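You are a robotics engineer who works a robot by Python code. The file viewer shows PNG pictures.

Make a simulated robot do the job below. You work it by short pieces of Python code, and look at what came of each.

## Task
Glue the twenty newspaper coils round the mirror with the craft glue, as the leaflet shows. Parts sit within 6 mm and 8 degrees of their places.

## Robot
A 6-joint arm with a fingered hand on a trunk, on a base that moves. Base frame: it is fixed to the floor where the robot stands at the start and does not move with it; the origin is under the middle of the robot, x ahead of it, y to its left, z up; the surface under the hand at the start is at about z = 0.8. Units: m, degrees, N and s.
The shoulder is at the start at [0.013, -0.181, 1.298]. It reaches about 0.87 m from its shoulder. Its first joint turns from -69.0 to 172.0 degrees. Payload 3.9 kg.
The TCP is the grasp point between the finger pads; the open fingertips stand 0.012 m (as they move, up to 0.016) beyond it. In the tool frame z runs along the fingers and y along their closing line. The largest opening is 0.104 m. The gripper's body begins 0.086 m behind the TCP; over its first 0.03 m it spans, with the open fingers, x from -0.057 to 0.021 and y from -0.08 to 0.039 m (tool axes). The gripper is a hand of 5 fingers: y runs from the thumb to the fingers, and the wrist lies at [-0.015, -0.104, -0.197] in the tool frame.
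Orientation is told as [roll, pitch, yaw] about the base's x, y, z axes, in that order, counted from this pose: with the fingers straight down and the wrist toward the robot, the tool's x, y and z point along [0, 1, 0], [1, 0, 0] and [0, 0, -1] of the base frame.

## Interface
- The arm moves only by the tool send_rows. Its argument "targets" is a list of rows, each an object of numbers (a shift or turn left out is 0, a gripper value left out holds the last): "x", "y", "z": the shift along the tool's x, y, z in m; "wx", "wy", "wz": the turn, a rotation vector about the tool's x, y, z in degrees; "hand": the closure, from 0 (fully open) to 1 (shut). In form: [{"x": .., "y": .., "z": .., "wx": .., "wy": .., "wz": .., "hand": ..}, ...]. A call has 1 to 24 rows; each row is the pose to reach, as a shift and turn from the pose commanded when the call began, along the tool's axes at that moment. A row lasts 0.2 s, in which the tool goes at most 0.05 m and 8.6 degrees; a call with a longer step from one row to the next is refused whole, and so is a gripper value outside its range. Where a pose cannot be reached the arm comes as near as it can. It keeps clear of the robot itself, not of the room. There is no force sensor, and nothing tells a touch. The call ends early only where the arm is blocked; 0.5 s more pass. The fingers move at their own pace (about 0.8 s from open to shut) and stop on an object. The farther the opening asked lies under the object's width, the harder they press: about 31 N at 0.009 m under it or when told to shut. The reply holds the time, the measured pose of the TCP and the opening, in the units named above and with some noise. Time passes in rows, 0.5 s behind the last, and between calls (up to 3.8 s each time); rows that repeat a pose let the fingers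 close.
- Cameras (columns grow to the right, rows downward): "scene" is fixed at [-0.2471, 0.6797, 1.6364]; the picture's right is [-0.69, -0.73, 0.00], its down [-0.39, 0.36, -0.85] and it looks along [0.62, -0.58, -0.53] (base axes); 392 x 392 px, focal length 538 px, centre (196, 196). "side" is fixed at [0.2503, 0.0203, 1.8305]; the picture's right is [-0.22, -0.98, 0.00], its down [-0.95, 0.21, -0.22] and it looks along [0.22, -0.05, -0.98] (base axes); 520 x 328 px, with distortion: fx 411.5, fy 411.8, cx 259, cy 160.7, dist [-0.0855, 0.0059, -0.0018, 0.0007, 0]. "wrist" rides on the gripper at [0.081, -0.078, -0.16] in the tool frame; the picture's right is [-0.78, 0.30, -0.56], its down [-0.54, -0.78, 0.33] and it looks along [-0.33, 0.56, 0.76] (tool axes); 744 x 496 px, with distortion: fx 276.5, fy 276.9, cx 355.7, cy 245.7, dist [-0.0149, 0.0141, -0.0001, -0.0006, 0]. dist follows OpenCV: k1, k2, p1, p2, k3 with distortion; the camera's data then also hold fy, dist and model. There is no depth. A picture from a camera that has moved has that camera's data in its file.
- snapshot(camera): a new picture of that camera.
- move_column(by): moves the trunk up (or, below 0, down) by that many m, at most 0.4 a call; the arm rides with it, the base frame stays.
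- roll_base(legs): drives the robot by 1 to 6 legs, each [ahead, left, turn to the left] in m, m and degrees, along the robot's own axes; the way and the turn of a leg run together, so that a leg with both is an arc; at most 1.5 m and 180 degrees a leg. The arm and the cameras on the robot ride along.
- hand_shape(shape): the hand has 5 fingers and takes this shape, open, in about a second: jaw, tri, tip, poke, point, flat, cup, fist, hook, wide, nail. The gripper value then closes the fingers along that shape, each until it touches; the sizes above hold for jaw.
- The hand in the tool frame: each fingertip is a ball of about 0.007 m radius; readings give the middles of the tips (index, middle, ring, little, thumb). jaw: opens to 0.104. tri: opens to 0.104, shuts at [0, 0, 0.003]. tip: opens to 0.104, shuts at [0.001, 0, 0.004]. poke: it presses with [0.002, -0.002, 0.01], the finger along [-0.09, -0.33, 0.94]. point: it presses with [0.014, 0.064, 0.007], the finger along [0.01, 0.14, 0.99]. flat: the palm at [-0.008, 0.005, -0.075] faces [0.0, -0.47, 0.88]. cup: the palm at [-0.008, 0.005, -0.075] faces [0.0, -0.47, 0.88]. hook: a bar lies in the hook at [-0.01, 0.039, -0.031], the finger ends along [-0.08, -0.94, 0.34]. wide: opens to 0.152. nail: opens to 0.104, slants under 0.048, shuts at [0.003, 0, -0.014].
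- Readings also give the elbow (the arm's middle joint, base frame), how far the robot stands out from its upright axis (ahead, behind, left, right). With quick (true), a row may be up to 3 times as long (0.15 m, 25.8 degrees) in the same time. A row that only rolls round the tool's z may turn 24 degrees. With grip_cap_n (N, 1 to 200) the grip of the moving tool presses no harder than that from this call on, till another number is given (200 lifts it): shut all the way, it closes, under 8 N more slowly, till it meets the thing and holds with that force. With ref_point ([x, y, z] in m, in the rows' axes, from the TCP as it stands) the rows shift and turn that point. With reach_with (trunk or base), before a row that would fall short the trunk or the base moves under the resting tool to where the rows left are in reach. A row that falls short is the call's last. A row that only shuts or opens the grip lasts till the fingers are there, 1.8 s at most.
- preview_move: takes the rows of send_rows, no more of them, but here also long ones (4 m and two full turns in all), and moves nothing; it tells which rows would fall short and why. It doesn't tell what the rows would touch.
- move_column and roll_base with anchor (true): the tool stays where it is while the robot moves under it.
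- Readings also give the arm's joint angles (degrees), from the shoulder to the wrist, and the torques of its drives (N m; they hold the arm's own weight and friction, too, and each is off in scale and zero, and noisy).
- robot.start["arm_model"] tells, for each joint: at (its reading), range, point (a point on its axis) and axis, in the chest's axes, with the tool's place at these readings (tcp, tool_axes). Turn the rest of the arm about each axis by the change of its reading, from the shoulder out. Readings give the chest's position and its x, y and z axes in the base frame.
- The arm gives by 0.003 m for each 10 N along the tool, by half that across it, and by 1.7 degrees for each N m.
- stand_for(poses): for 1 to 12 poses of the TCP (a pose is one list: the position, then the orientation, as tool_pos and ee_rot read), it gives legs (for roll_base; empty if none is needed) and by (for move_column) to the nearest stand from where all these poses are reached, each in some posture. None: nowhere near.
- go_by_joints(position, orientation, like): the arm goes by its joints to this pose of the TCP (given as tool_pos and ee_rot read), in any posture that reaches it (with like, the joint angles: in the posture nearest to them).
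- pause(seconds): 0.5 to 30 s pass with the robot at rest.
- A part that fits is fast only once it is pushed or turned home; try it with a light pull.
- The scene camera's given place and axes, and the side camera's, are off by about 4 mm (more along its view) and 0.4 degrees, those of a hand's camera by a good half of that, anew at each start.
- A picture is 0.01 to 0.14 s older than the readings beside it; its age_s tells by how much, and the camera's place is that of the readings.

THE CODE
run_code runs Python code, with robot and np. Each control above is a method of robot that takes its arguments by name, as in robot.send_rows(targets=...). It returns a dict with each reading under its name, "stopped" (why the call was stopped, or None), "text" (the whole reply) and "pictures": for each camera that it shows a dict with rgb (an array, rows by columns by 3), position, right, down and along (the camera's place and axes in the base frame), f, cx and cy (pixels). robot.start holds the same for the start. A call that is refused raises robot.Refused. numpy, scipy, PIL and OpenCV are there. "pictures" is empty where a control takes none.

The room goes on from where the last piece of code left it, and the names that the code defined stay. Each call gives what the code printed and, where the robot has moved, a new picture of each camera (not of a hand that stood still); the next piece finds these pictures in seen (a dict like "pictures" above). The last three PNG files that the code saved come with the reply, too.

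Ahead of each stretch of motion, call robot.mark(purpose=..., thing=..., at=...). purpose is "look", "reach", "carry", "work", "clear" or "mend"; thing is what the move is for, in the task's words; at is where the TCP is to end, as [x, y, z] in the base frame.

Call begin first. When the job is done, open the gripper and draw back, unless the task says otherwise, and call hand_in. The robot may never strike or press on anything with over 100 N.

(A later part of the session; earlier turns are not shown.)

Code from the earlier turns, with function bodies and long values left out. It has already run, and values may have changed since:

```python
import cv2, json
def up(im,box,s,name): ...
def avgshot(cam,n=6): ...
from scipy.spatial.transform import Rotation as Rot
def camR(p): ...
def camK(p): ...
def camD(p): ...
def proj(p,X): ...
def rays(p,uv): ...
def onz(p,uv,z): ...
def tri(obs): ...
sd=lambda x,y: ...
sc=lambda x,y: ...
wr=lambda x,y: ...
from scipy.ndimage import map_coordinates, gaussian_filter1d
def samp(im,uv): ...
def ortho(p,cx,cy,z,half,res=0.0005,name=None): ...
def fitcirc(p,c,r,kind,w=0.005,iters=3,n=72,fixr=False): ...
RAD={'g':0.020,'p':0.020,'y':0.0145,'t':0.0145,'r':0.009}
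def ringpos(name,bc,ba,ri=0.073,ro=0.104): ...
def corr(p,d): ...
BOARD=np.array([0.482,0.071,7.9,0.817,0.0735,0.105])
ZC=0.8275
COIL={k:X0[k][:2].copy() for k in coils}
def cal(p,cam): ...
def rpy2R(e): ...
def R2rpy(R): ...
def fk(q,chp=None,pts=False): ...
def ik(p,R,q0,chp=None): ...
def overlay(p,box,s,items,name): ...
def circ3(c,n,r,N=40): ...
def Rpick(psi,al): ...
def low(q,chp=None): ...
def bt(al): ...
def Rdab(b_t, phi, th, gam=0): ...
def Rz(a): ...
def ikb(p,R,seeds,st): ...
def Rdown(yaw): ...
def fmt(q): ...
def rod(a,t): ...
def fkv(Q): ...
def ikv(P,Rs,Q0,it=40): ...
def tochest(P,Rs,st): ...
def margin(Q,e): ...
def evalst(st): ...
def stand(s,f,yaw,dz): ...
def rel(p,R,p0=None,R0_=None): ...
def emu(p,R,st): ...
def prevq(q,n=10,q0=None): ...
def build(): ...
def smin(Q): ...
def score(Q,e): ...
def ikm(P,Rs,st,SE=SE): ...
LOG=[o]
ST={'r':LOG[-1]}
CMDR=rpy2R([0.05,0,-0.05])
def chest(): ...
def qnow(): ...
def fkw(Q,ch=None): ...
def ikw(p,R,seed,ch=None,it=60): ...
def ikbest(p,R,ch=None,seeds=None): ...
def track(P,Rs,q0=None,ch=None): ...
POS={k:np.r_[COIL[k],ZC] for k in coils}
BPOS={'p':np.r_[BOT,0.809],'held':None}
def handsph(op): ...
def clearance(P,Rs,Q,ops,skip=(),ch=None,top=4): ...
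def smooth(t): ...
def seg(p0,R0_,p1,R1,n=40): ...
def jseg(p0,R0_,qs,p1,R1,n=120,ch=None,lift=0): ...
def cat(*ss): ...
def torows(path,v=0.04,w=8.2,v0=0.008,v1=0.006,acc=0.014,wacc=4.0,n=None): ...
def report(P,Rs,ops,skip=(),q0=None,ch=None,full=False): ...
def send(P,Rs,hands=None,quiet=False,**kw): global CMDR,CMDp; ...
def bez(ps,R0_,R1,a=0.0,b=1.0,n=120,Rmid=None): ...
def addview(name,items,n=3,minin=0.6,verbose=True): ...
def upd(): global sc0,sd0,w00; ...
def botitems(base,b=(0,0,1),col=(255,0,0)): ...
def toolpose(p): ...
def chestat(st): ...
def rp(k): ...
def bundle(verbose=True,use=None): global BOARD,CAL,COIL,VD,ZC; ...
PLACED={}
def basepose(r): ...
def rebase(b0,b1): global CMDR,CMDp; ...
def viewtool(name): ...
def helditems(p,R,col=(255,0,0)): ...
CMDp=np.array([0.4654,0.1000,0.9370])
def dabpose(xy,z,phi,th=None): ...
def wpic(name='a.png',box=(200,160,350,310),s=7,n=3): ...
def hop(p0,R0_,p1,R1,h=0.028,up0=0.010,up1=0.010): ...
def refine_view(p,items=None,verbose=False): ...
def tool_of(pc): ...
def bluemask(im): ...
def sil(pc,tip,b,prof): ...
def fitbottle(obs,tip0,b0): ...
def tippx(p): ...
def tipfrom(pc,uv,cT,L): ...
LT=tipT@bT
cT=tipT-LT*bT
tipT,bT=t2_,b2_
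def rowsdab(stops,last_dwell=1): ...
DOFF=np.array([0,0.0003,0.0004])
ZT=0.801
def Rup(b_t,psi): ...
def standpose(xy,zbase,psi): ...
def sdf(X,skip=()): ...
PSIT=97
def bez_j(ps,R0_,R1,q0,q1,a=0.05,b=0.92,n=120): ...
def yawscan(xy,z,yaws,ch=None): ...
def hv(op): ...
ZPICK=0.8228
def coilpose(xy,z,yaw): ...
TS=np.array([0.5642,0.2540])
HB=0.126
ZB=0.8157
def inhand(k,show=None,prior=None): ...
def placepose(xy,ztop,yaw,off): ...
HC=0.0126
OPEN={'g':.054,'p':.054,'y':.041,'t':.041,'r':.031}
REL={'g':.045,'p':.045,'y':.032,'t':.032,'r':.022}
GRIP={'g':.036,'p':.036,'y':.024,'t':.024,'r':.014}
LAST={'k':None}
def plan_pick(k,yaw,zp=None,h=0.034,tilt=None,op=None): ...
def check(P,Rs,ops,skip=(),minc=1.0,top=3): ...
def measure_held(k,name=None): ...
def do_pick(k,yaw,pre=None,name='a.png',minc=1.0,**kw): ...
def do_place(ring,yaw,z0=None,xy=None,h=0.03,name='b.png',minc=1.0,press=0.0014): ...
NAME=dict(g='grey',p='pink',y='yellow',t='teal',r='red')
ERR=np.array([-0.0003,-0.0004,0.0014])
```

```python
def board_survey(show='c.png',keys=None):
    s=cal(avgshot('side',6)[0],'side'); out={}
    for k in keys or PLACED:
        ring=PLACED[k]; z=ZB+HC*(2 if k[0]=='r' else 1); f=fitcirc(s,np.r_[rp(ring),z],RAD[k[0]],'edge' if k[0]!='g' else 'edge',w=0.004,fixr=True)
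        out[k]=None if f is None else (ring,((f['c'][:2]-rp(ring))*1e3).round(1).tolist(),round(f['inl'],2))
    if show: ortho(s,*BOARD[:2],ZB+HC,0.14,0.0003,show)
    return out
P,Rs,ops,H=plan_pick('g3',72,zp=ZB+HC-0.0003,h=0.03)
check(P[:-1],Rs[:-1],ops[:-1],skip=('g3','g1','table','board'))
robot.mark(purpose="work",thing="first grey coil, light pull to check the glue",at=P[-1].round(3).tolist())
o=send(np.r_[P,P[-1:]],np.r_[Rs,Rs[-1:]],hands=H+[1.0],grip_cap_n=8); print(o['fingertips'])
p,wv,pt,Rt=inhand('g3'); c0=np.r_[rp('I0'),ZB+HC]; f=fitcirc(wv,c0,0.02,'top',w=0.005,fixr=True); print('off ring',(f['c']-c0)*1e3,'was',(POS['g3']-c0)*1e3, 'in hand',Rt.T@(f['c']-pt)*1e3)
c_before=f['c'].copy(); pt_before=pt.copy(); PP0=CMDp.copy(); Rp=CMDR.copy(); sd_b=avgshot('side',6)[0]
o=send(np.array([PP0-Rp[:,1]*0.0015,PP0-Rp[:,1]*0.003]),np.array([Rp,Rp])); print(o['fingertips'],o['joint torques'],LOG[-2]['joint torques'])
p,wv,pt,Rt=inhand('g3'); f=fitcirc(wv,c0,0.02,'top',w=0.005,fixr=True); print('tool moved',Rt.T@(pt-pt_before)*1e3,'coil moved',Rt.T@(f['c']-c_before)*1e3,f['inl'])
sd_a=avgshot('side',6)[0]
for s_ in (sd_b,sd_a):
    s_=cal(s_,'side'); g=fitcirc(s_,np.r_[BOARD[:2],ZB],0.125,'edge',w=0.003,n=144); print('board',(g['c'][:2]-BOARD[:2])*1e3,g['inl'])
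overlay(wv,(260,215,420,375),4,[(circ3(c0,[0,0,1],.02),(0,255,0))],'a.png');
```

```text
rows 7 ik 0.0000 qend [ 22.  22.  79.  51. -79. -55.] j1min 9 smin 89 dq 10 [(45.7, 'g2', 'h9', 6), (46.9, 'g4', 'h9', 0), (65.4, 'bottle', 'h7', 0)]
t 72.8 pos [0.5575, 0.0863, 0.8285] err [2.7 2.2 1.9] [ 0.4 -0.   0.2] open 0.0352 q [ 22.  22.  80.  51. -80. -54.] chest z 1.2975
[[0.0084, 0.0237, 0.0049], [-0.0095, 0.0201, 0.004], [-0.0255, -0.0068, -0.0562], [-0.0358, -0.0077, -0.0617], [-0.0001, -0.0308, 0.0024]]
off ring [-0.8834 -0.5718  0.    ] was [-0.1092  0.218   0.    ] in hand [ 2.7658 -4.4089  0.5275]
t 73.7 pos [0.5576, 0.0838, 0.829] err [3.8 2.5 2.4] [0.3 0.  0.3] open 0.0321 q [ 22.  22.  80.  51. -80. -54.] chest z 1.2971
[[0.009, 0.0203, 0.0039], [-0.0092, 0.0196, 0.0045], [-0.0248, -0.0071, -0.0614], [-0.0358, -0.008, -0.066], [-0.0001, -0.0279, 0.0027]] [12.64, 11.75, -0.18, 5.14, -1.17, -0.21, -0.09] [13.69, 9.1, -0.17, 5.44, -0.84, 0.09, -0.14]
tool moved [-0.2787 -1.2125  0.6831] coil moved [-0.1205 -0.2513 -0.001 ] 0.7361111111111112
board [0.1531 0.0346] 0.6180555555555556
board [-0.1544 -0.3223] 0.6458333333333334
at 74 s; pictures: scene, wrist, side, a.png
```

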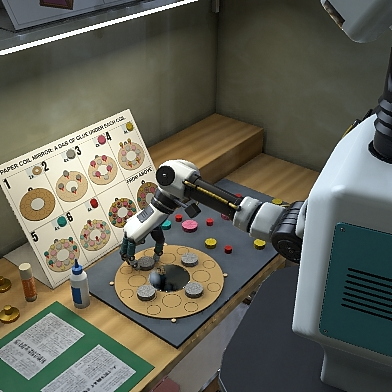

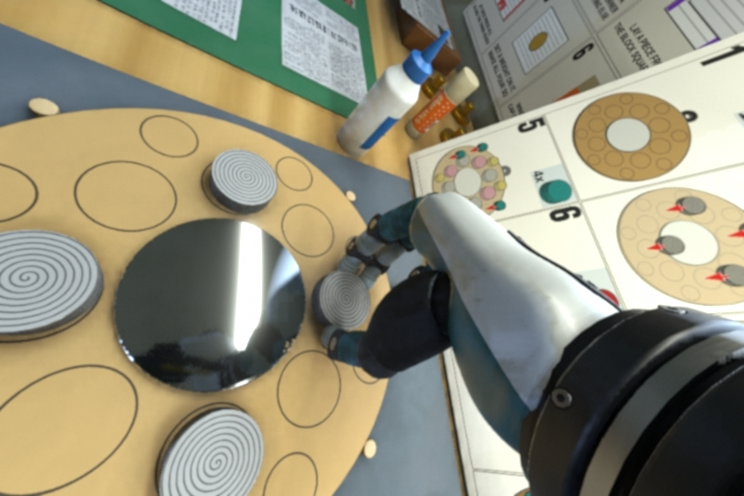

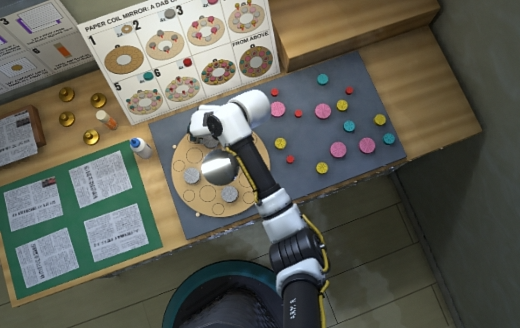

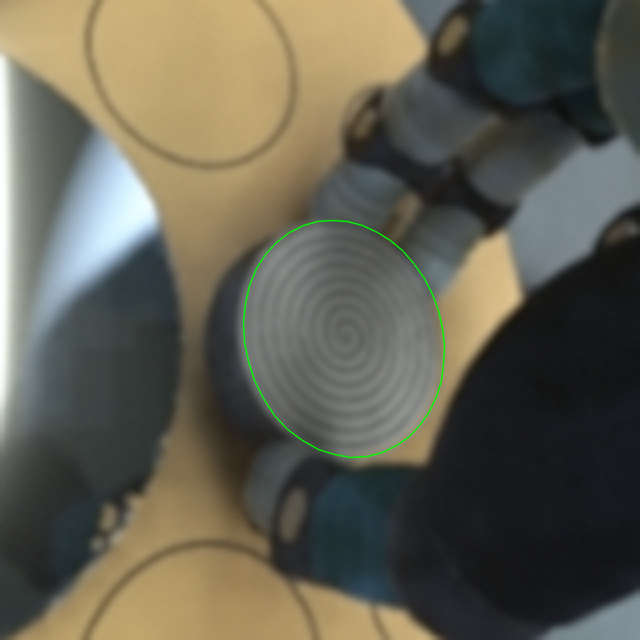

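```python
def tippx(p):
    m=bluemask(p['rgb']); x0,y0,x1,y1=250,200,350,300; mm=m[y0:y1,x0:x1]>0.5
    n,lab,stt,cen=cv2.connectedComponentsWithStats(mm.astype(np.uint8))
    seed=lab[250-y0:280-y0,300-x0:325-x0]; k=np.bincount(seed[seed>0]).argmax()
    ys,xs=np.nonzero(lab==k); Pp=np.c_[xs+x0+.5,ys+y0+.5]; d=np.array([-.76,-.65])
    for it in range(3):
        s=Pp@d; nz=Pp[s>s.max()-20]; u,sv,vt=np.linalg.svd(nz-nz.mean(0)); d=vt[0]*np.sign(vt[0]@d)
    c=nz.mean(0); t=np.linspace(0,22,111); v=samp(p['rgb'],c+t[:,None]*d); L=np.linalg.norm(gaussian_filter1d(v,2,order=1,axis=0),axis=1)
    s=((Pp-c)@d).max(); w=(t>s-0.8)&(t<s+3.5); te=t[w][L[w].argmax()]
    return c+d*(te-1.3),d
LAST['k']='g3'
def plan_bottle(al,zg,psi=PSIT,lift=0.045):
    R=Rpick(psi,al); pg=np.r_[BPOS['p'][:2],zg]-R[:,2]*0.001-ERR*[1,1,0.3]
    q1,m=ikbest(pg,R,seeds=[[20,20,70,80,-48,0]]); zh=R[:,2]*[1,1,0]; zh/=np.linalg.norm(zh)
    p0=CMDp+[0,0,0.014]; p1=pg-zh*0.022+[0,0,0.008]
    mid=bez_j([p0,p0+[0,0,lift],p1-zh*0.05+[0,0,0.03],p1],CMDR,R,qnow(),q1,0.03,0.97)
    a,b=torows(cat(seg(CMDp,CMDR,p0,CMDR,10),mid,seg(p1,R,pg,R,10)),v=0.04,v0=0.008,v1=0.004,acc=0.010,w=8.5,wacc=8)
    rel_=REL[LAST['k'][0]]+LAST.get('extra',0)
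    P=np.r_[[CMDp],a,[pg]*2]; Rs=np.r_[[CMDR],b,[R]*2]; ops=np.array([rel_]*3+[0.066]*(len(a)-2)+[0.04]*2); H=[hv(x) for x in ops[:-2]]+[1.0]*2
    return P,Rs,ops,H
def grab_bottle(al,zg,psi=PSIT,**kw):
    global cT,LT,tipT,bT
    P,Rs,ops,H=plan_bottle(al,zg,psi,**kw); under=[x for x in PLACED if PLACED[x]==PLACED.get(LAST['k'])]
    check(P[:4],Rs[:4],ops[:4],skip=[LAST['k'],'table','board']+under,minc=0); check(P[3:-2],Rs[3:-2],ops[3:-2],minc=4,top=4)
    robot.mark(purpose="reach",thing="craft glue",at=P[-1].round(3).tolist())
    o=send(P,Rs,hands=H,grip_cap_n=14); print(o['fingertips'][:2],o['fingertips'][4])
    p,_=avgshot('wrist',3); wv,n=refine_view(p); pt,Rt=tool_of(wv); pt=(pt+np.array(o['tool_pos']))/2; print('  track err',((pt-CMDp)*1e3).round(1),n)
    LT=BPOS['p'][2]+HB-pt[2]; cT=np.array([0.0003,-0.0014,0.0013]); uv,d=tippx(p); tipT,bT=tipfrom(wv,uv,cT,LT); BPOS['held']=(tipT,bT)
    print('  tip px',uv,'tipT',tipT,'b world',Rt@bT,'L',LT)
    overlay(wv,(240,200,420,380),4,helditems(*tool_of(wv)),'a.png')
LAST['extra']=0.006
grab_bottle(19,0.860); LAST['extra']=0
```

```text
rows 4 ik 0.0000 qend [ 20.  26.  85.  60. -78. -42.] j1min 23 smin 88 dq 7 [(44.4, 'g2', 'h9', 0), (60.0, 'g1', 'h1', 0), (83.5, 'card', 'h26', 0)]
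  rows 13 ik 0.0000 qend [ 16.  13.  74.  81. -43.   5.] j1min 13 smin 49 dq 13 [(13.3, 'table', 'h26', 12), (13.5, 'bottle', 'h9', 12), (18.4, 'board', 'h14', 12), (21.5, 'g3', 'h8', 0)]
t 81.1 pos [0.5639, 0.2529, 0.8589] err [-0.7 -0.6 -1. ] [-0.   0.2  0. ] open 0.0301 q [ 16.  13.  75.  79. -43.   6.] chest z 1.2971
[[0.0083, 0.0197, 0.004], [-0.0085, 0.0211, 0.0047]] [0.0004, -0.0241, 0.0031]
  track err [-1.  -1.1 -0.8] 1
  tip px [279.4971 236.8932] tipT [ 0.0641 -0.0023 -0.022 ] b world [-0.007  -0.0183  0.9998] L 0.06793930372924661
at 81 s; pictures: scene, wrist, side, a.png
```

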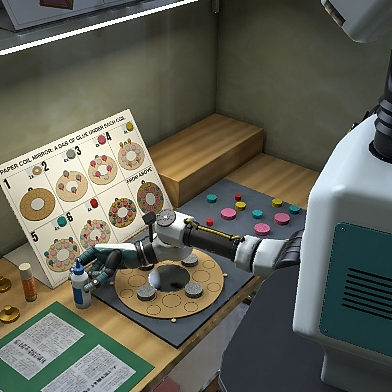

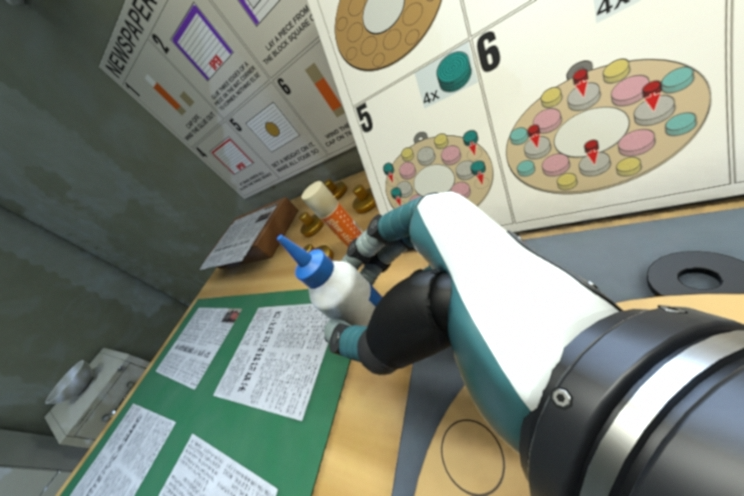

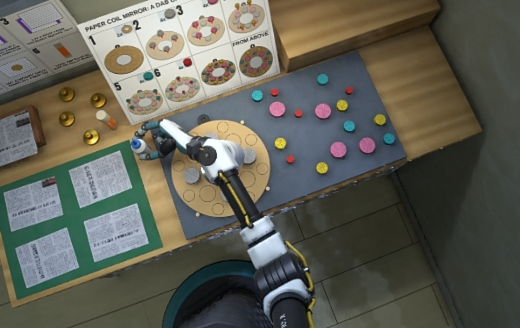

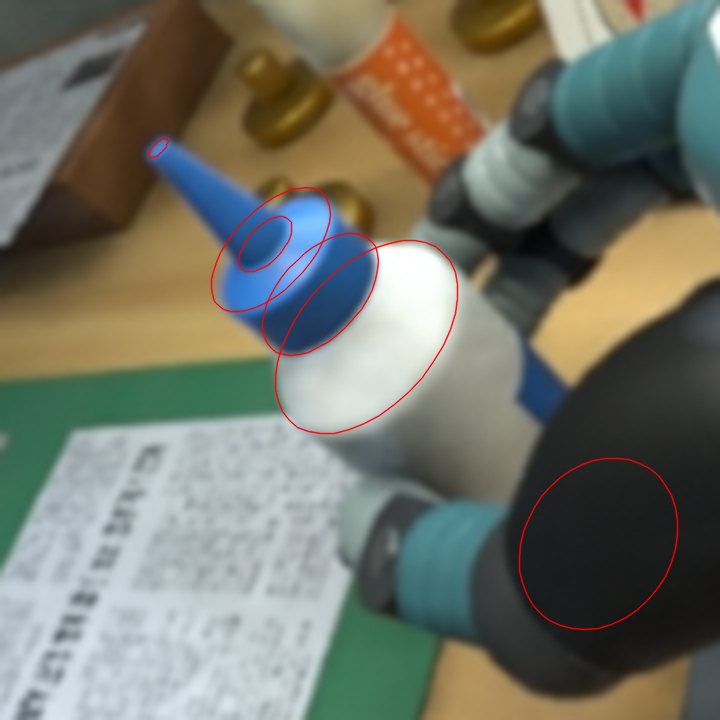

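```python
def botpts(p,R):
    tip,b=BPOS['held']; T=p+R@tip; B=R@b
    return np.concatenate([circ3(T-B*s,B,r,20) for s,r in ((0.008,.003),(.015,.004),(.0235,.011),(.03,.011),(.0355,.011),(.041,.0145),(.047,.018),(.06,.018))])
def botclear(P,Rs,skip=()):
    X=np.concatenate([botpts(p,R) for p,R in zip(P,Rs)]); D=sdf(X,('table','board')+tuple(skip)); k=min(D,key=lambda k:D[k].min()); return round(D[k].min()*1e3,1),k
BSH=[(.052,.0175),(.07,.0185),(.09,.0185),(.108,.018)]
def dabscan(ring,z=None,phis=range(15,76,10),xy=None,skip=()):
    s=''; xy=rp(ring) if xy is None else xy
    for phi in phis:
        p,R=dabpose(xy,(z or ZB)+.0025,phi); q,m=ikbest(p,R,seeds=[[0,20,100,40,-40,-130],[0,20,100,0,-30,-80]])
        c=clearance([p],[R],q[None],0.033,top=1)[0]; s+=' | %d: s%d b%.0f h%.0f'%(phi,m,botclear([p],[R],skip)[0],c[0])
    print(ring,s)
TH=40
for k in ('I1','I7','I5','I3'): dabscan(k)
```

```text
I1  | 15: s-15 b24 h24 | 25: s-3 b27 h17 | 35: s13 b30 h13 | 45: s33 b33 h15 | 55: s52 b33 h23 | 65: s47 b31 h19 | 75: s19 b28 h14
I7  | 15: s36 b21 h16 | 25: s52 b18 h15 | 35: s55 b16 h15 | 45: s47 b14 h15 | 55: s46 b12 h13 | 65: s14 b11 h13 | 75: s-99 b11 h12
I5  | 15: s29 b14 h15 | 25: s49 b17 h17 | 35: s58 b19 h17 | 45: s42 b22 h17 | 55: s28 b23 h17 | 65: s3 b21 h15 | 75: s-99 b18 h15
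I3  | 15: s-40 b12 h13 | 25: s-25 b12 h13 | 35: s-2 b12 h13 | 45: s23 b12 h13 | 55: s50 b14 h14 | 65: s57 b16 h16 | 75: s30 b18 h19
at 81 s; pictures: none, as the robot has not moved
```

```python
def to_hover(xy,z,phi,hh=0.014,lift=0.06):
    ph,Rh=dabpose(xy,z+hh,phi); qh,_=ikbest(ph,Rh,seeds=[[0,20,100,50,-40,-140]])
    PR=torows(bez_j([CMDp,CMDp+[0,0,lift],ph+[0,0,lift-.005],ph],CMDR,Rh,qnow(),qh,0.1,0.93),v0=0.007,v1=0.005,w=8.5,wacc=8)
    check(*PR,0.033,skip=('table','board'),minc=5); print('  bottle clear',botclear(*PR))
    robot.mark(purpose="carry",thing="craft glue",at=ph.round(3).tolist()); send(*PR); return retip(np.r_[xy,z])
def retip(ref=None,name='a.png'):
    global tipT,bT,DOFF
    p,_=avgshot('wrist',3); wv,n=refine_view(p); pt,Rt=tool_of(wv); uv,d=tippx(p); t_,b_=tipfrom(wv,uv,cT,LT)
    print('  n',n,'track err',((pt-CMDp)*1e3).round(1),'tip px',uv.round(1),'tip shift',((t_-tipT)*1e3).round(1),'tip rel',None if ref is None else ((pt+Rt@t_-ref)*1e3).round(1),'tilt %.1f'%np.degrees(np.arccos(abs((Rt@b_)[2]))))
    tipT,bT=t_,b_; BPOS['held']=(tipT,bT)
    if name: overlay(wv,(200,160,380,340),4,helditems(pt,Rt)[-1:],name)
    return (pt+Rt@t_)-(CMDp+CMDR@t_)
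e=to_hover(rp('I1'),ZB,57)
```

```text
rows 24 ik 0.0000 qend [  -1.   16.  105.   57.  -47. -146.] j1min 14 smin 51 dq 9 [(32.2, 'g1', 'h3', 23), (34.5, 'g3', 'h15', 0), (38.6, 'g4', 'cam', 23)]
  bottle clear (np.float64(34.7), 'g1')
t 87.0 pos [0.5469, 0.1685, 0.8822] err [-1.   0.3  0.5] [ 0.1 -0.  -0.2] open 0.03 q [  -1.   16.  105.   56.  -48. -145.] chest z 1.2973
  n 7 track err [-1.6 -0.5  0.2] tip px [283.4 237.1] tip shift [-1.4 -0.8 -3.5] tip rel [-4.4 -1.6 16.4] tilt 42.8
at 87 s; pictures: scene, wrist, side, a.png
```

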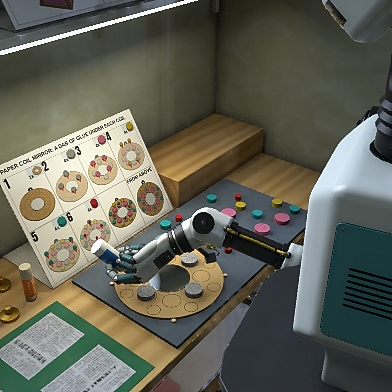

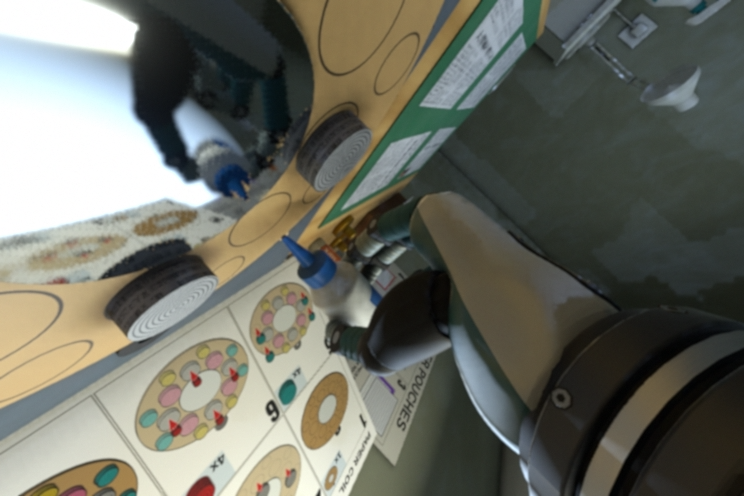

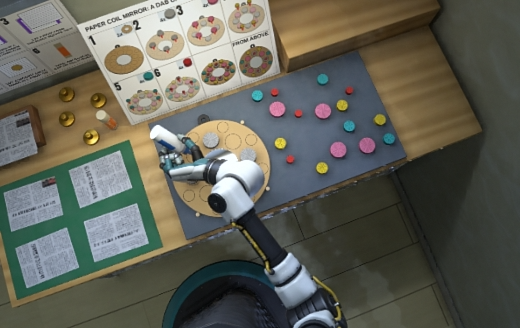

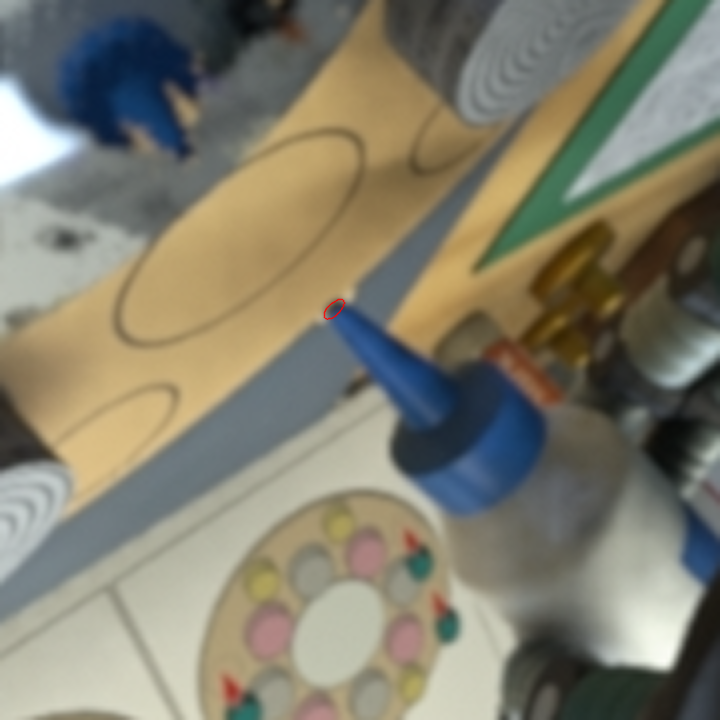

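```python
TH=41
def dabs(stops,first_down=False,h=0.03,skip=()):
    P=[];Rs=[]; p0,R_=CMDp,CMDR
    for i,(xy,z,phi) in enumerate(stops):
        pd,Rd=dabpose(xy,z+0.0024,phi); pd=pd+DOFF
        path=seg(p0,R_,pd,Rd) if (first_down and i==0) else hop(p0,R_,pd,Rd,h=h,up0=0.012,up1=0.012)
        a,b=torows(path,v=0.032,v0=0.007,v1=0.003,acc=0.009)
        k=2 if i<len(stops)-1 else 1
        P+=list(a)+[pd]*k; Rs+=list(b)+[Rd]*k; p0,R_=pd,Rd
    P,Rs=np.array(P),np.array(Rs); check(P,Rs,0.033,skip=('table',),minc=4); c=botclear(P,Rs,skip); print('  bottle clear',c); assert c[0]>1.5 and len(P)<=24
    robot.mark(purpose="work",thing="dabs of craft glue",at=P[-1].round(3).tolist()); send(P,Rs)
DOFF=np.array([0.0008,0.0005,0.0])
dabs([(rp('I1'),ZB,57),(rp('I7'),ZB,36)],first_down=True); retip(np.r_[rp('I7'),ZB],'a.png')
dabs([(rp('I5'),ZB,36),(rp('I3'),ZB,58)]); retip(np.r_[rp('I3'),ZB],'b.png')
ortho(cal(avgshot('side',4)[0],'side'),*BOARD[:2],ZB,0.14,0.0004,'c.png');
```

```text
rows 13 ik 0.0000 qend [  -7.   22.  101.   44.  -27. -127.] j1min 16 smin 50 dq 6 [(13.4, 'g3', 'h1', 12), (16.0, 'board', 'cam', 1), (19.8, 'g1', 'h3', 3)]
  bottle clear (np.float64(15.0), 'g3')
t 89.9 pos [0.5757, 0.0537, 0.8696] err [-0.5 -2.   0.3] [-0.2 -0.   0.2] open 0.0298 q [  -7.   22.  102.   43.  -28. -126.] chest z 1.2973
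  n 3 track err [-0.7 -0.9 -0.1] tip px [289.4 240.3] tip shift [-2.8 -2.7 -5.5] tip rel [-4.6 -2.   6.8] tilt 46.6
  rows 18 ik 0.0000 qend [ -20.   19.  116.   72.  -35. -162.] j1min 19 smin 34 dq 9 [(8.9, 'g4', 'h3', 8), (13.6, 'g1', 'b0', 16), (20.6, 'g2', 'b0', 6)]
  bottle clear (np.float64(12.9), 'g1')
t 94.0 pos [0.4452, 0.1551, 0.8706] err [-0.2  0.2  1.4] [-0.1 -0.1  0.1] open 0.0293 q [ -20.   19.  116.   71.  -35. -162.] chest z 1.2968
  n 0 track err [-1.2 -1.   3.1] tip px [293.8 236. ] tip shift [-0.6  2.8 -1.4] tip rel [-2.6  1.5  5.1] tilt 40.5
at 94 s; pictures: scene, wrist, side, a.png, b.png, c.png
```

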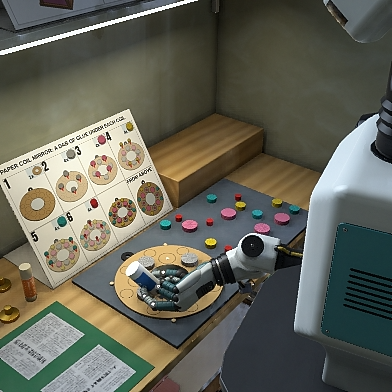

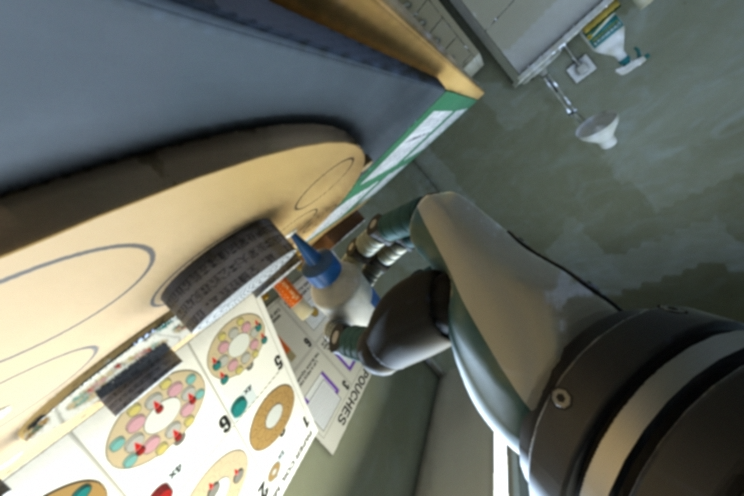

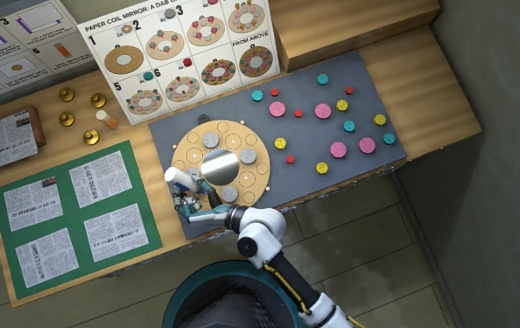

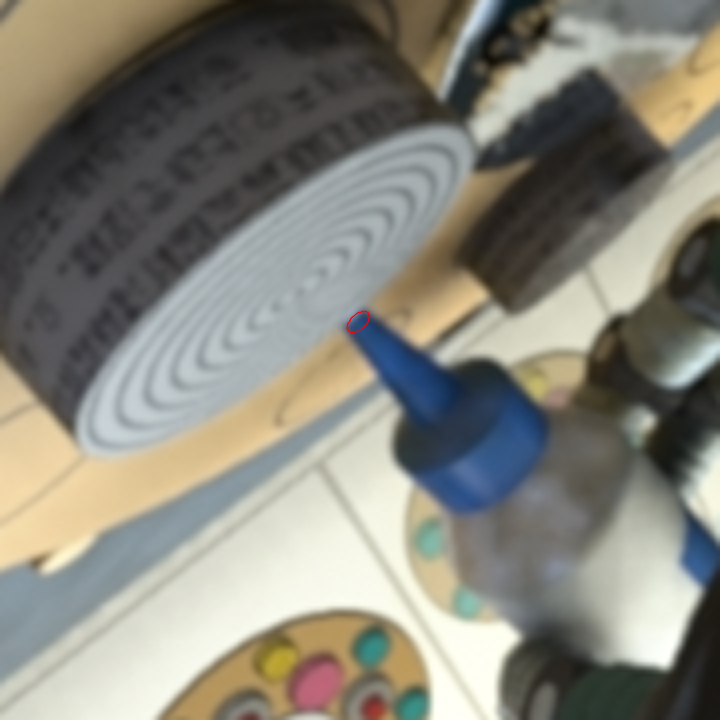

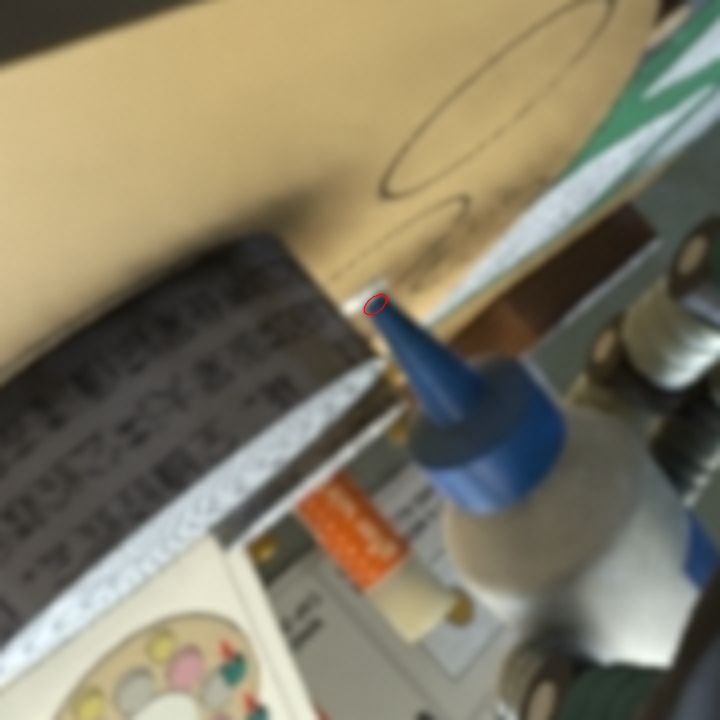

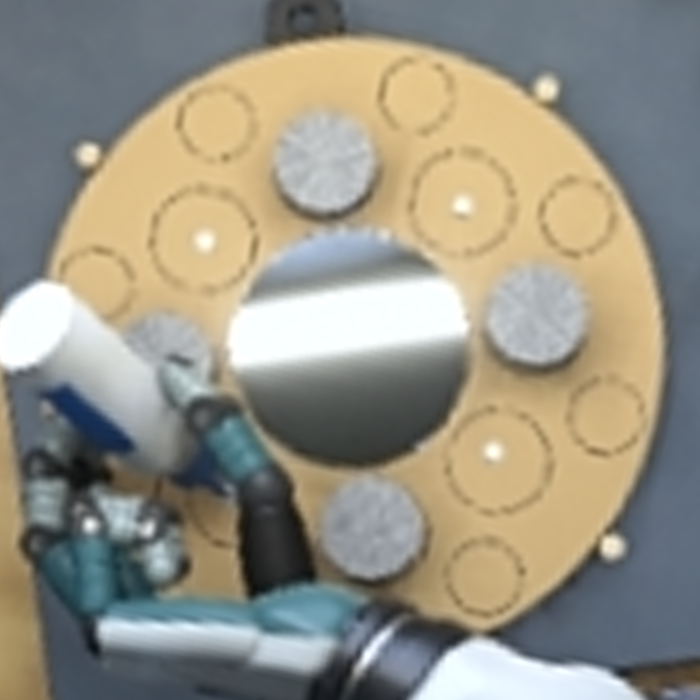

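```python
def cappx(p):
    m=(bluemask(p['rgb'])[225:305,275:360]>0.4).astype(np.uint8); m=cv2.morphologyEx(m,cv2.MORPH_CLOSE,np.ones((5,5),np.uint8))
    m=cv2.morphologyEx(m,cv2.MORPH_OPEN,cv2.getStructuringElement(cv2.MORPH_ELLIPSE,(17,17))); ys,xs=np.nonzero(m)
    return np.array([xs.mean()+275.5,ys.mean()+225.5]),len(xs)
def retip(ref=None,name='a.png',update=True):
    global tipT,bT
    p,_=avgshot('wrist',3); wv,n=refine_view(p); pt,Rt=tool_of(wv); uv,d=tippx(p); t_,b_=tipfrom(wv,uv,cT,LT)
    cp,na=cappx(p); dc=cp-proj(wv,pt+Rt@(t_-b_*0.0295))[0]; good=np.linalg.norm(dc-DC0)<2.5
    print('  n',n,'track err',((pt-CMDp)*1e3).round(1),'tip px',uv.round(1),'cap res',dc.round(1),na,'GOOD' if good else 'DOUBT','tip shift',((t_-tipT)*1e3).round(1),'tip rel',None if ref is None else ((pt+Rt@t_-ref)*1e3).round(1),'tilt %.1f'%np.degrees(np.arccos(abs((Rt@b_)[2]))))
    if good and update: tipT,bT=t_,b_; BPOS['held']=(tipT,bT)
    if name: overlay(wv,(200,160,380,340),4,helditems(pt,Rt),name)
    return pt,Rt
DC0=np.zeros(2); retip(np.r_[rp('I3'),ZB],None,False)
def bottle_back(xy=None,zb=None,psi=PSIT,lift=0.055):
    xy=TS if xy is None else xy; ps,Rs_=standpose(xy,(zb or ZT)+0.012,psi); qs,_=ikbest(ps,Rs_,seeds=[[20,20,70,70,-48,10]])
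    PR=torows(bez_j([CMDp,CMDp+[0,0,lift+.01],ps+[0,0,lift+.01],ps],CMDR,Rs_,qnow(),qs,0.09,0.9),v0=0.007,v1=0.005,w=8.5,wacc=8)
    check(*PR,0.033,skip=('table','board'),minc=5); print('  bottle clear',botclear(*PR))
    robot.mark(purpose="carry",thing="craft glue",at=(ps-[0,0,.012]).round(3).tolist()); send(*PR)
    pt,Rt=retip(); print('  base',pt+Rt@(tipT-bT*HB),'axis',Rt@bT)
    overlay(cal(avgshot('scene',4)[0],'scene'),(60,230,120,310),9,helditems(pt,Rt),'b.png'); return pt,Rt
pt,Rt=bottle_back()
```

```text
n 0 track err [-1.2 -1.   3.1] tip px [293.8 236. ] cap res [1.8 0.9] 954 GOOD tip shift [0. 0. 0.] tip rel [-2.6  1.5  5.1] tilt 40.5
  rows 24 ik 0.0000 qend [ 16.  10.  83.  56. -47.  20.] j1min 10 smin 48 dq 12 [(26.2, 'g1', 'b0', 0), (53.6, 'g3', 'h15', 23), (57.0, 'g4', 'h11', 0)]
  bottle clear (np.float64(19.9), 'g1')
t 99.6 pos [0.5658, 0.2531, 0.8721] err [0.1 0.2 0.7] [ 0.   0.1 -0.1] open 0.0294 q [ 15.  10.  84.  55. -48.  21.] chest z 1.2967
  n 1 track err [ 0.3 -0.5  0. ] tip px [288.2 237.4] cap res [0.6 1. ] 1169 GOOD tip shift [ 1.7 -0.7  3.1] tip rel None tilt 3.0
  base [0.5653 0.2506 0.8131] axis [-0.0133  0.0507  0.9986]
at 100 s; pictures: scene, wrist, side, a.png, b.png
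```

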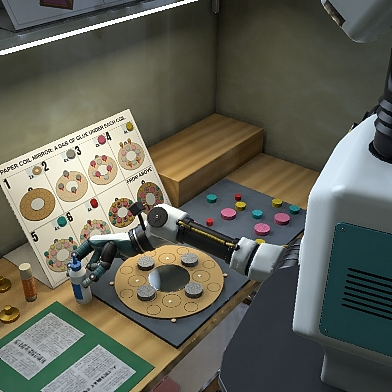

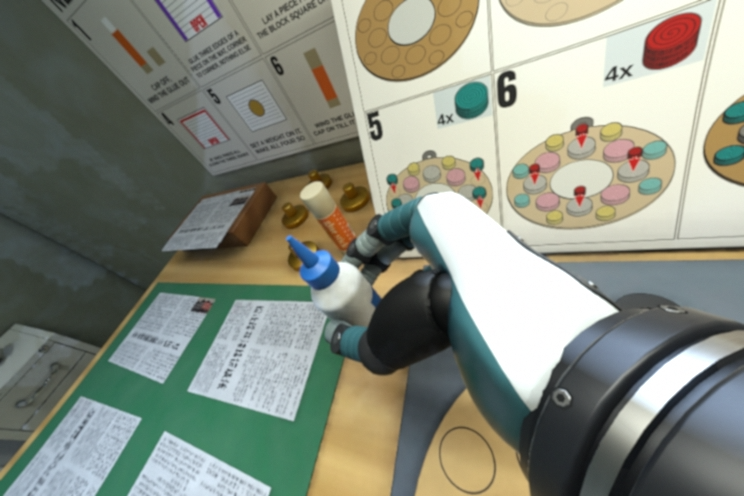

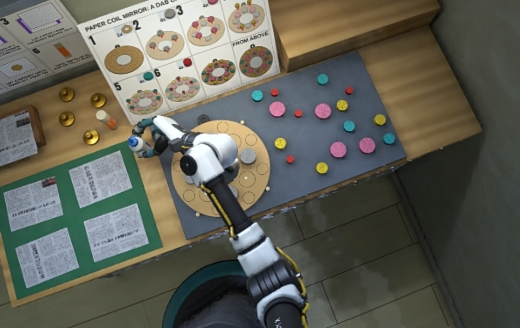

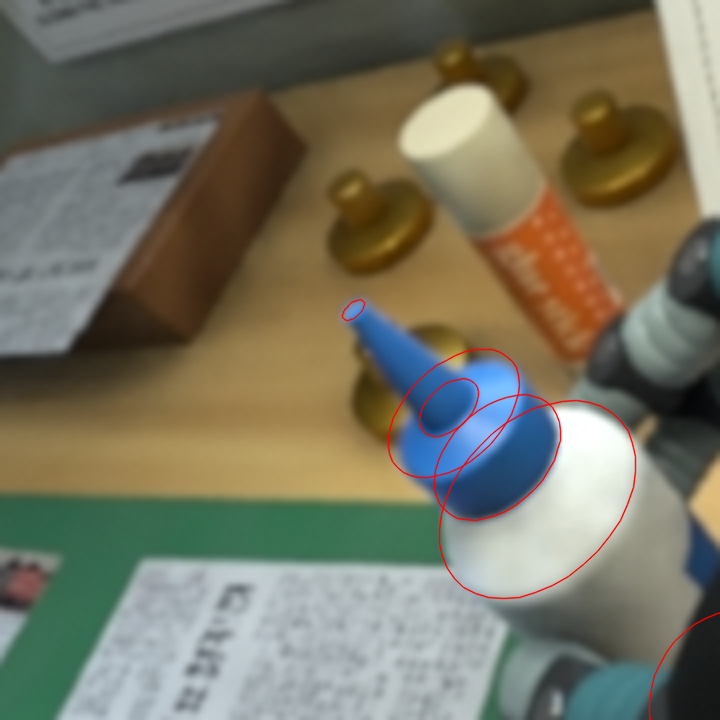

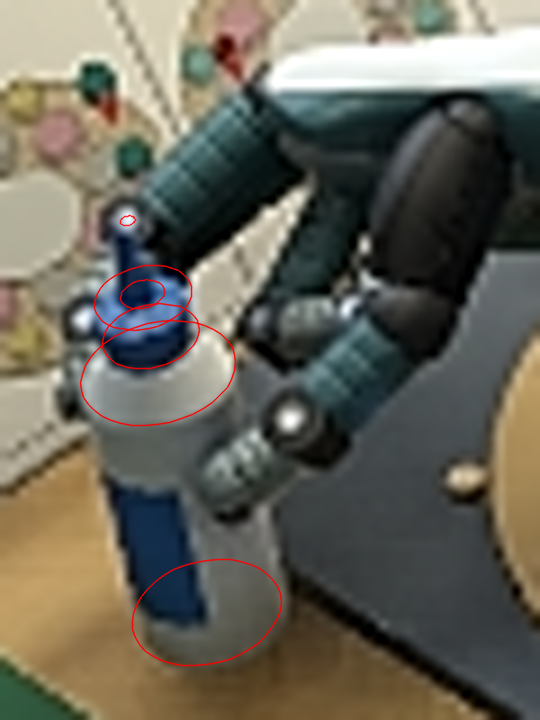

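```python
def set_bottle(xy=None,zb=None,psi=PSIT,err=np.zeros(3)):
    xy=TS if xy is None else xy; pd,Rd=standpose(xy,(zb or ZT)-0.0003,psi); pd=pd-err
    robot.mark(purpose="carry",thing="craft glue",at=pd.round(3).tolist())
    a,b=torows(seg(CMDp,CMDR,pd,Rd),v=0.006,v0=0.004,v1=0.0015,acc=0.003)
    send(np.r_[a,[pd,pd]],np.r_[b,[Rd,Rd]],hands=[1.0]*(len(a)+1)+[hv(0.066)])
    BPOS['held']=None; BPOS['p']=np.r_[xy,zb or ZT]
    p,_=avgshot('wrist',3); wv,n=refine_view(p); uv,d=tippx(p); T=onz(wv,uv,BPOS['p'][2]+HB)[0]; print('  tip at',T)
    overlay(wv,(240,200,420,380),4,botitems(BPOS['p']),'a.png')
b_=bT+Rt.T@np.array([0,0.02,0]); bT=b_/np.linalg.norm(b_); tipT=cT+LT*bT; BPOS['held']=(tipT,bT)
set_bottle(err=np.array([0.0002,-0.0002,0.0003]))
for k in ('p1','p2','p3','p4'): print(k,COIL[k],yawscan(COIL[k],.822,range(-60,101,20)))
def clearscan(xy,z,yaws,op,skip=(),tilt=(0,0)):
    s=''
    for y in yaws:
        R=Rdown(y)@Rot.from_euler('xy',tilt,degrees=True).as_matrix(); H=handsph(op); X=np.r_[xy,z]+R[:,1]*.0012+H[:,:3]@R.T; D=sdf(X,('table','board')+tuple(skip))
        s+=' %d:%.0f'%(y,min((d-H[:,3]).min() for d in D.values())*1e3)
    return s
for k in ('p1','p2','p3','p4'): print(k,'clear',clearscan(COIL[k],.823,range(-60,101,20),.054,[k]))
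for k,ys in (('I1',range(53,94,10)),('I3',range(103,134,5)),('I5',range(43,94,10)),('I7',range(-27,14,10))): print(k,yawscan(rp(k),.829,ys),'| clear',clearscan(rp(k),.829,ys,.045))
```

```text
t 101.9 pos [0.5658, 0.2532, 0.8596] err [0.3 0.1 0.9] [-0.1 -0.3 -0. ] open 0.0667 q [ 15.  11.  80.  64. -45.  16.] chest z 1.2967
  tip at [0.5619 0.2512 0.927 ]
p1 [ 0.5999 -0.1027] -60:66 -40:77 -20:92 0:86 20:74 40:65 60:47 80:-99 100:-99
p2 [ 0.5692 -0.2171] -60:86 -40:88 -20:77 0:60 20:52 40:45 60:14 80:-99 100:-99
p3 [ 0.4606 -0.2292] -60:65 -40:53 -20:32 0:11 20:8 40:22 60:40 80:41 100:33
p4 [ 0.456  -0.3046] -60:48 -40:26 -20:-99 0:-99 20:12 40:32 60:31 80:2 100:-99
p1 clear  -60:15 -40:3 -20:-5 0:-3 20:-3 40:6 60:5 80:9 100:18
p2 clear  -60:-3 -40:7 -20:19 0:25 20:29 40:20 60:9 80:2 100:-1
p3 clear  -60:10 -40:10 -20:9 0:17 20:29 40:31 60:21 80:16 100:7
p4 clear  -60:4 -40:13 -20:16 0:10 20:7 40:6 60:10 80:8 100:6
I1 53:47 63:53 73:56 83:58 93:57 | clear  53:24 63:20 73:15 83:10 93:6
I3 103:52 108:42 113:32 118:22 123:12 128:3 133:-99 | clear  103:5 108:7 113:9 118:12 123:14 128:17 133:19
I5 43:71 53:70 63:70 73:72 83:74 93:76 | clear  43:12 53:18 63:12 73:7 83:3 93:-0
I7 -27:30 -17:37 -7:46 3:56 13:66 | clear  -27:21 -17:16 -7:11 3:7 13:3
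at 102 s; pictures: scene, wrist, side, a.png
```

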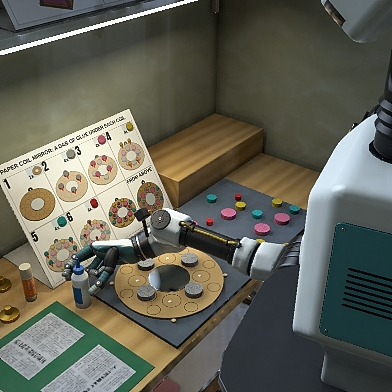

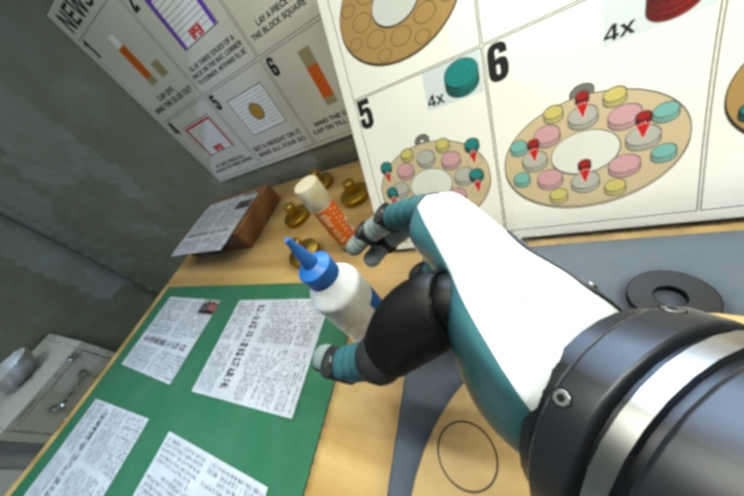

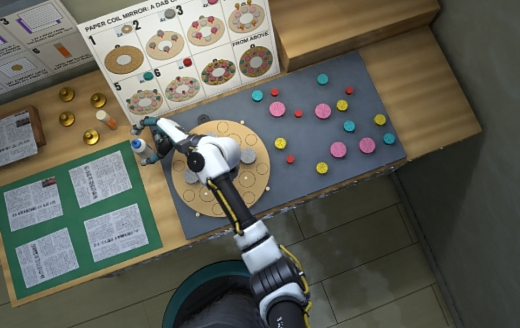

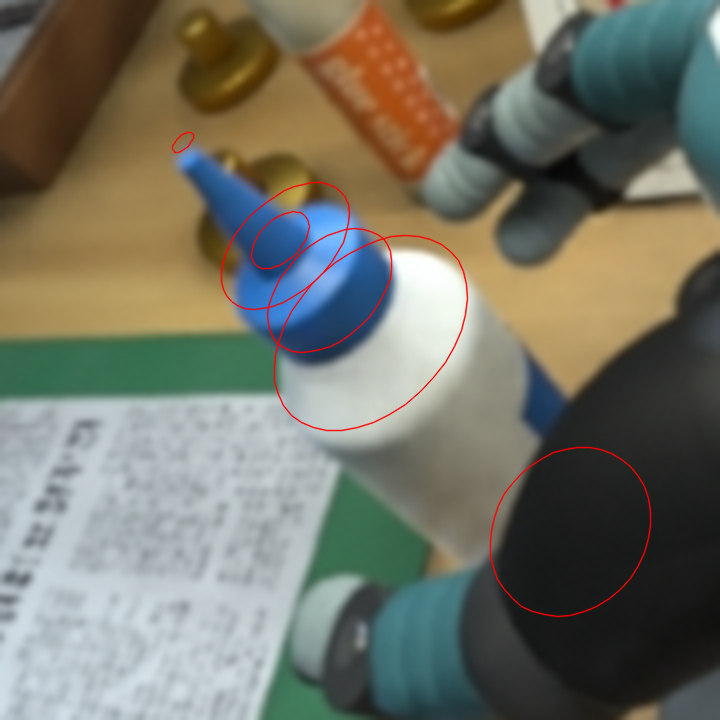

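```python
def pick_from_bottle(k,yaw,zp=None,tilt=None,op=None,name='a.png',rise=0.05):
    R=Rdown(yaw) if tilt is None else Rdown(yaw)@Rot.from_euler('xy',tilt,degrees=True).as_matrix()
    pg=np.r_[POS[k][:2],zp or ZPICK]+R[:,1]*0.0012+R[:,0]*0.0004-ERR; p1=pg+[0,0,0.014]; qg,m=ikbest(p1,R)
    back=-CMDR[:,2]*[1,1,0]; back/=np.linalg.norm(back)
    path=cat(bez_j([CMDp,CMDp+back*0.12+[0,0,rise],p1+[0,0,.07],p1],CMDR,R,qnow(),qg,0.1,0.93),seg(p1,R,pg,R,10))
    a,b=torows(path,v=0.045,v0=0.008,v1=0.004,acc=0.013,w=8.5,wacc=8); op=op or OPEN[k[0]]
    ops=np.array([.066]*4+[op]*(len(a)-4)); print('pick',k); check(a,b,ops,skip=(k,'table','board'),minc=2)
    robot.mark(purpose="reach",thing=NAME[k[0]]+" coil",at=pg.round(3).tolist())
    send(np.r_[a,[pg]*2],np.r_[b,[R]*2],hands=[hv(x) for x in ops]+[1.0]*2,grip_cap_n=8)
    off,f=measure_held(k,name); LAST.update(k=k,off=off,Rrel=Rdown(yaw).T@CMDR)
def plan_pick(k,yaw,zp=None,h=0.036,tilt=None,op=None):
    R=Rdown(yaw) if tilt is None else Rdown(yaw)@Rot.from_euler('xy',tilt,degrees=True).as_matrix()
    pg=np.r_[POS[k][:2],zp or ZPICK]+R[:,1]*0.0012+R[:,0]*0.0004-ERR
    a,b=torows(hop(CMDp,CMDR,pg,R,h=h,up0=0.015,up1=0.014),v=0.045,v0=0.008,v1=0.004,acc=0.013,w=8.5,wacc=8)
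    rel_=REL[LAST['k'][0]]; op=op or OPEN[k[0]]
    P=np.r_[[CMDp],a,[pg]*2]; Rs=np.r_[[CMDR],b,[R]*2]; ops=np.array([rel_]*4+[op]*(len(a)-3)+[GRIP[k[0]]+0.002]*2)
    return P,Rs,ops,[hv(x) for x in ops[:-2]]+[1.0]*2
def find_bottle():
    s=cal(avgshot('side',4)[0],'side'); c=np.r_[BPOS['p'][:2],BPOS['p'][2]+0.097]; u=proj(s,c)[0]; x0,y0=int(u[0])-9,int(u[1])-9
    m=bluemask(s['rgb'][y0:y0+19,x0:x0+19]); m=np.clip(m-0.3,0,1); ys,xs=np.mgrid[:19,:19]; uv=np.array([(m*xs).sum()/m.sum()+x0+.5,(m*ys).sum()/m.sum()+y0+.5])
    return onz(s,uv,c[2])[0]
REL['p']=0.044; ZP2=ZC+0.0009
pick_from_bottle('p3',60,zp=ZP2,tilt=(-3,0)); print('bottle',find_bottle())
```

```text
pick p3
  rows 15 ik 0.0000 qend [-19.  70.  73. 121. -50. -81.] j1min 13 smin 24 dq 17 [(14.5, 'bottle', 'h8', 0), (20.8, 'p4', 'h9', 14), (28.4, 'y4', 'h0', 14)]
t 107.7 pos [0.4601, -0.2304, 0.8222] err [-1.  -2.8 -0.2] [-0.4  0.3  0. ] open 0.0304 q [-20.  72.  75. 122. -49. -80.] chest z 1.297
  track err [-1.1 -2.8  0.7] in hand [-2.1 -4.4  0.1] inl 0.31 open 0.0304
bottle [0.5608 0.2535 0.898 ]
at 108 s; pictures: scene, wrist, side, a.png
```

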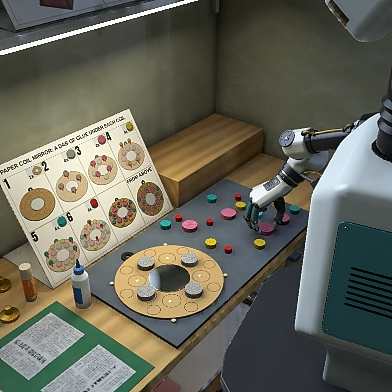

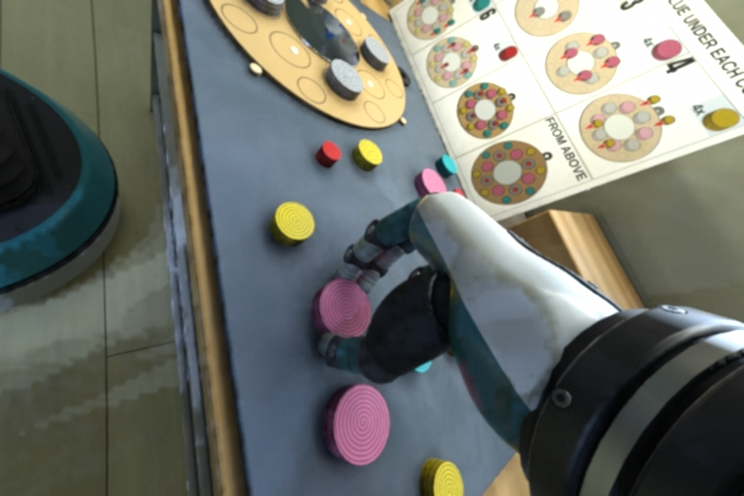

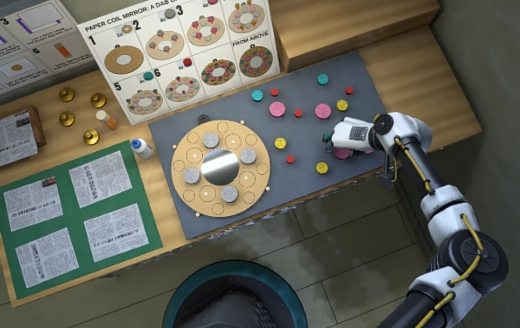

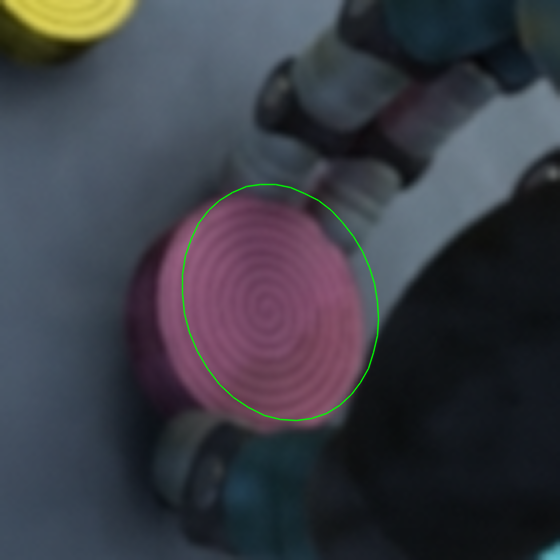

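```python
TS=np.array([0.5612,0.2533]); BPOS['p']=np.r_[TS,ZT]
print(ST['r']['fingertips'])
p,wv,pt,Rt=inhand('p3'); c=onz(wv,(280+266/4,230+308/4),ZC)[0]
f=fitcirc(wv,c,0.02,'top',w=0.003); print(f,Rt.T@(f['c']-pt)*1e3,(f['c']-POS['p3'])*1e3)
F=np.array(ST['r']['fingertips'])[[0,1,4]]; print('tips rel top',[((pt+Rt@x-f['c'])*1e3).round(1) for x in F],[round(np.linalg.norm((pt+Rt@x-f['c'])[:2])*1e3,1) for x in F])
it=[(circ3(pt+Rt@x,wv['along'],.0065),(255,0,0)) for x in F]+[(circ3(f['c'],[0,0,1],.02),(0,255,0)),(circ3(f['c']-[0,0,HC],[0,0,1],.02),(255,255,0))]
q=dict(wv); q['rgb']=np.clip(wv['rgb']*1.7,0,255).astype(np.uint8); overlay(q,(295,240,405,370),8,it,'a.png');
```

```text
[[0.009, 0.0155, 0.0043], [-0.009, 0.0147, 0.0026], [-0.0251, -0.0072, -0.0617], [-0.0362, -0.0073, -0.0679], [-0.0005, -0.0333, 0.0032]]
{'c': array([ 0.4554, -0.2374,  0.8228]), 'r': np.float64(0.02014142682989862), 'uv': array([346.5903, 307.8651]), 'inl': 0.7916666666666666, 'rms': 0.00023656474988409046} [ 0.4312 -8.3731 -0.0513] [-5.1669 -8.1755  0.    ]
tips rel top [array([ 4.6, 25.1, -3.2]), array([19.8, 15.3, -1.6]), array([-11.6, -21.9,  -4.4])] [np.float64(25.5), np.float64(25.0), np.float64(24.8)]
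at 108 s; pictures: a.png
```

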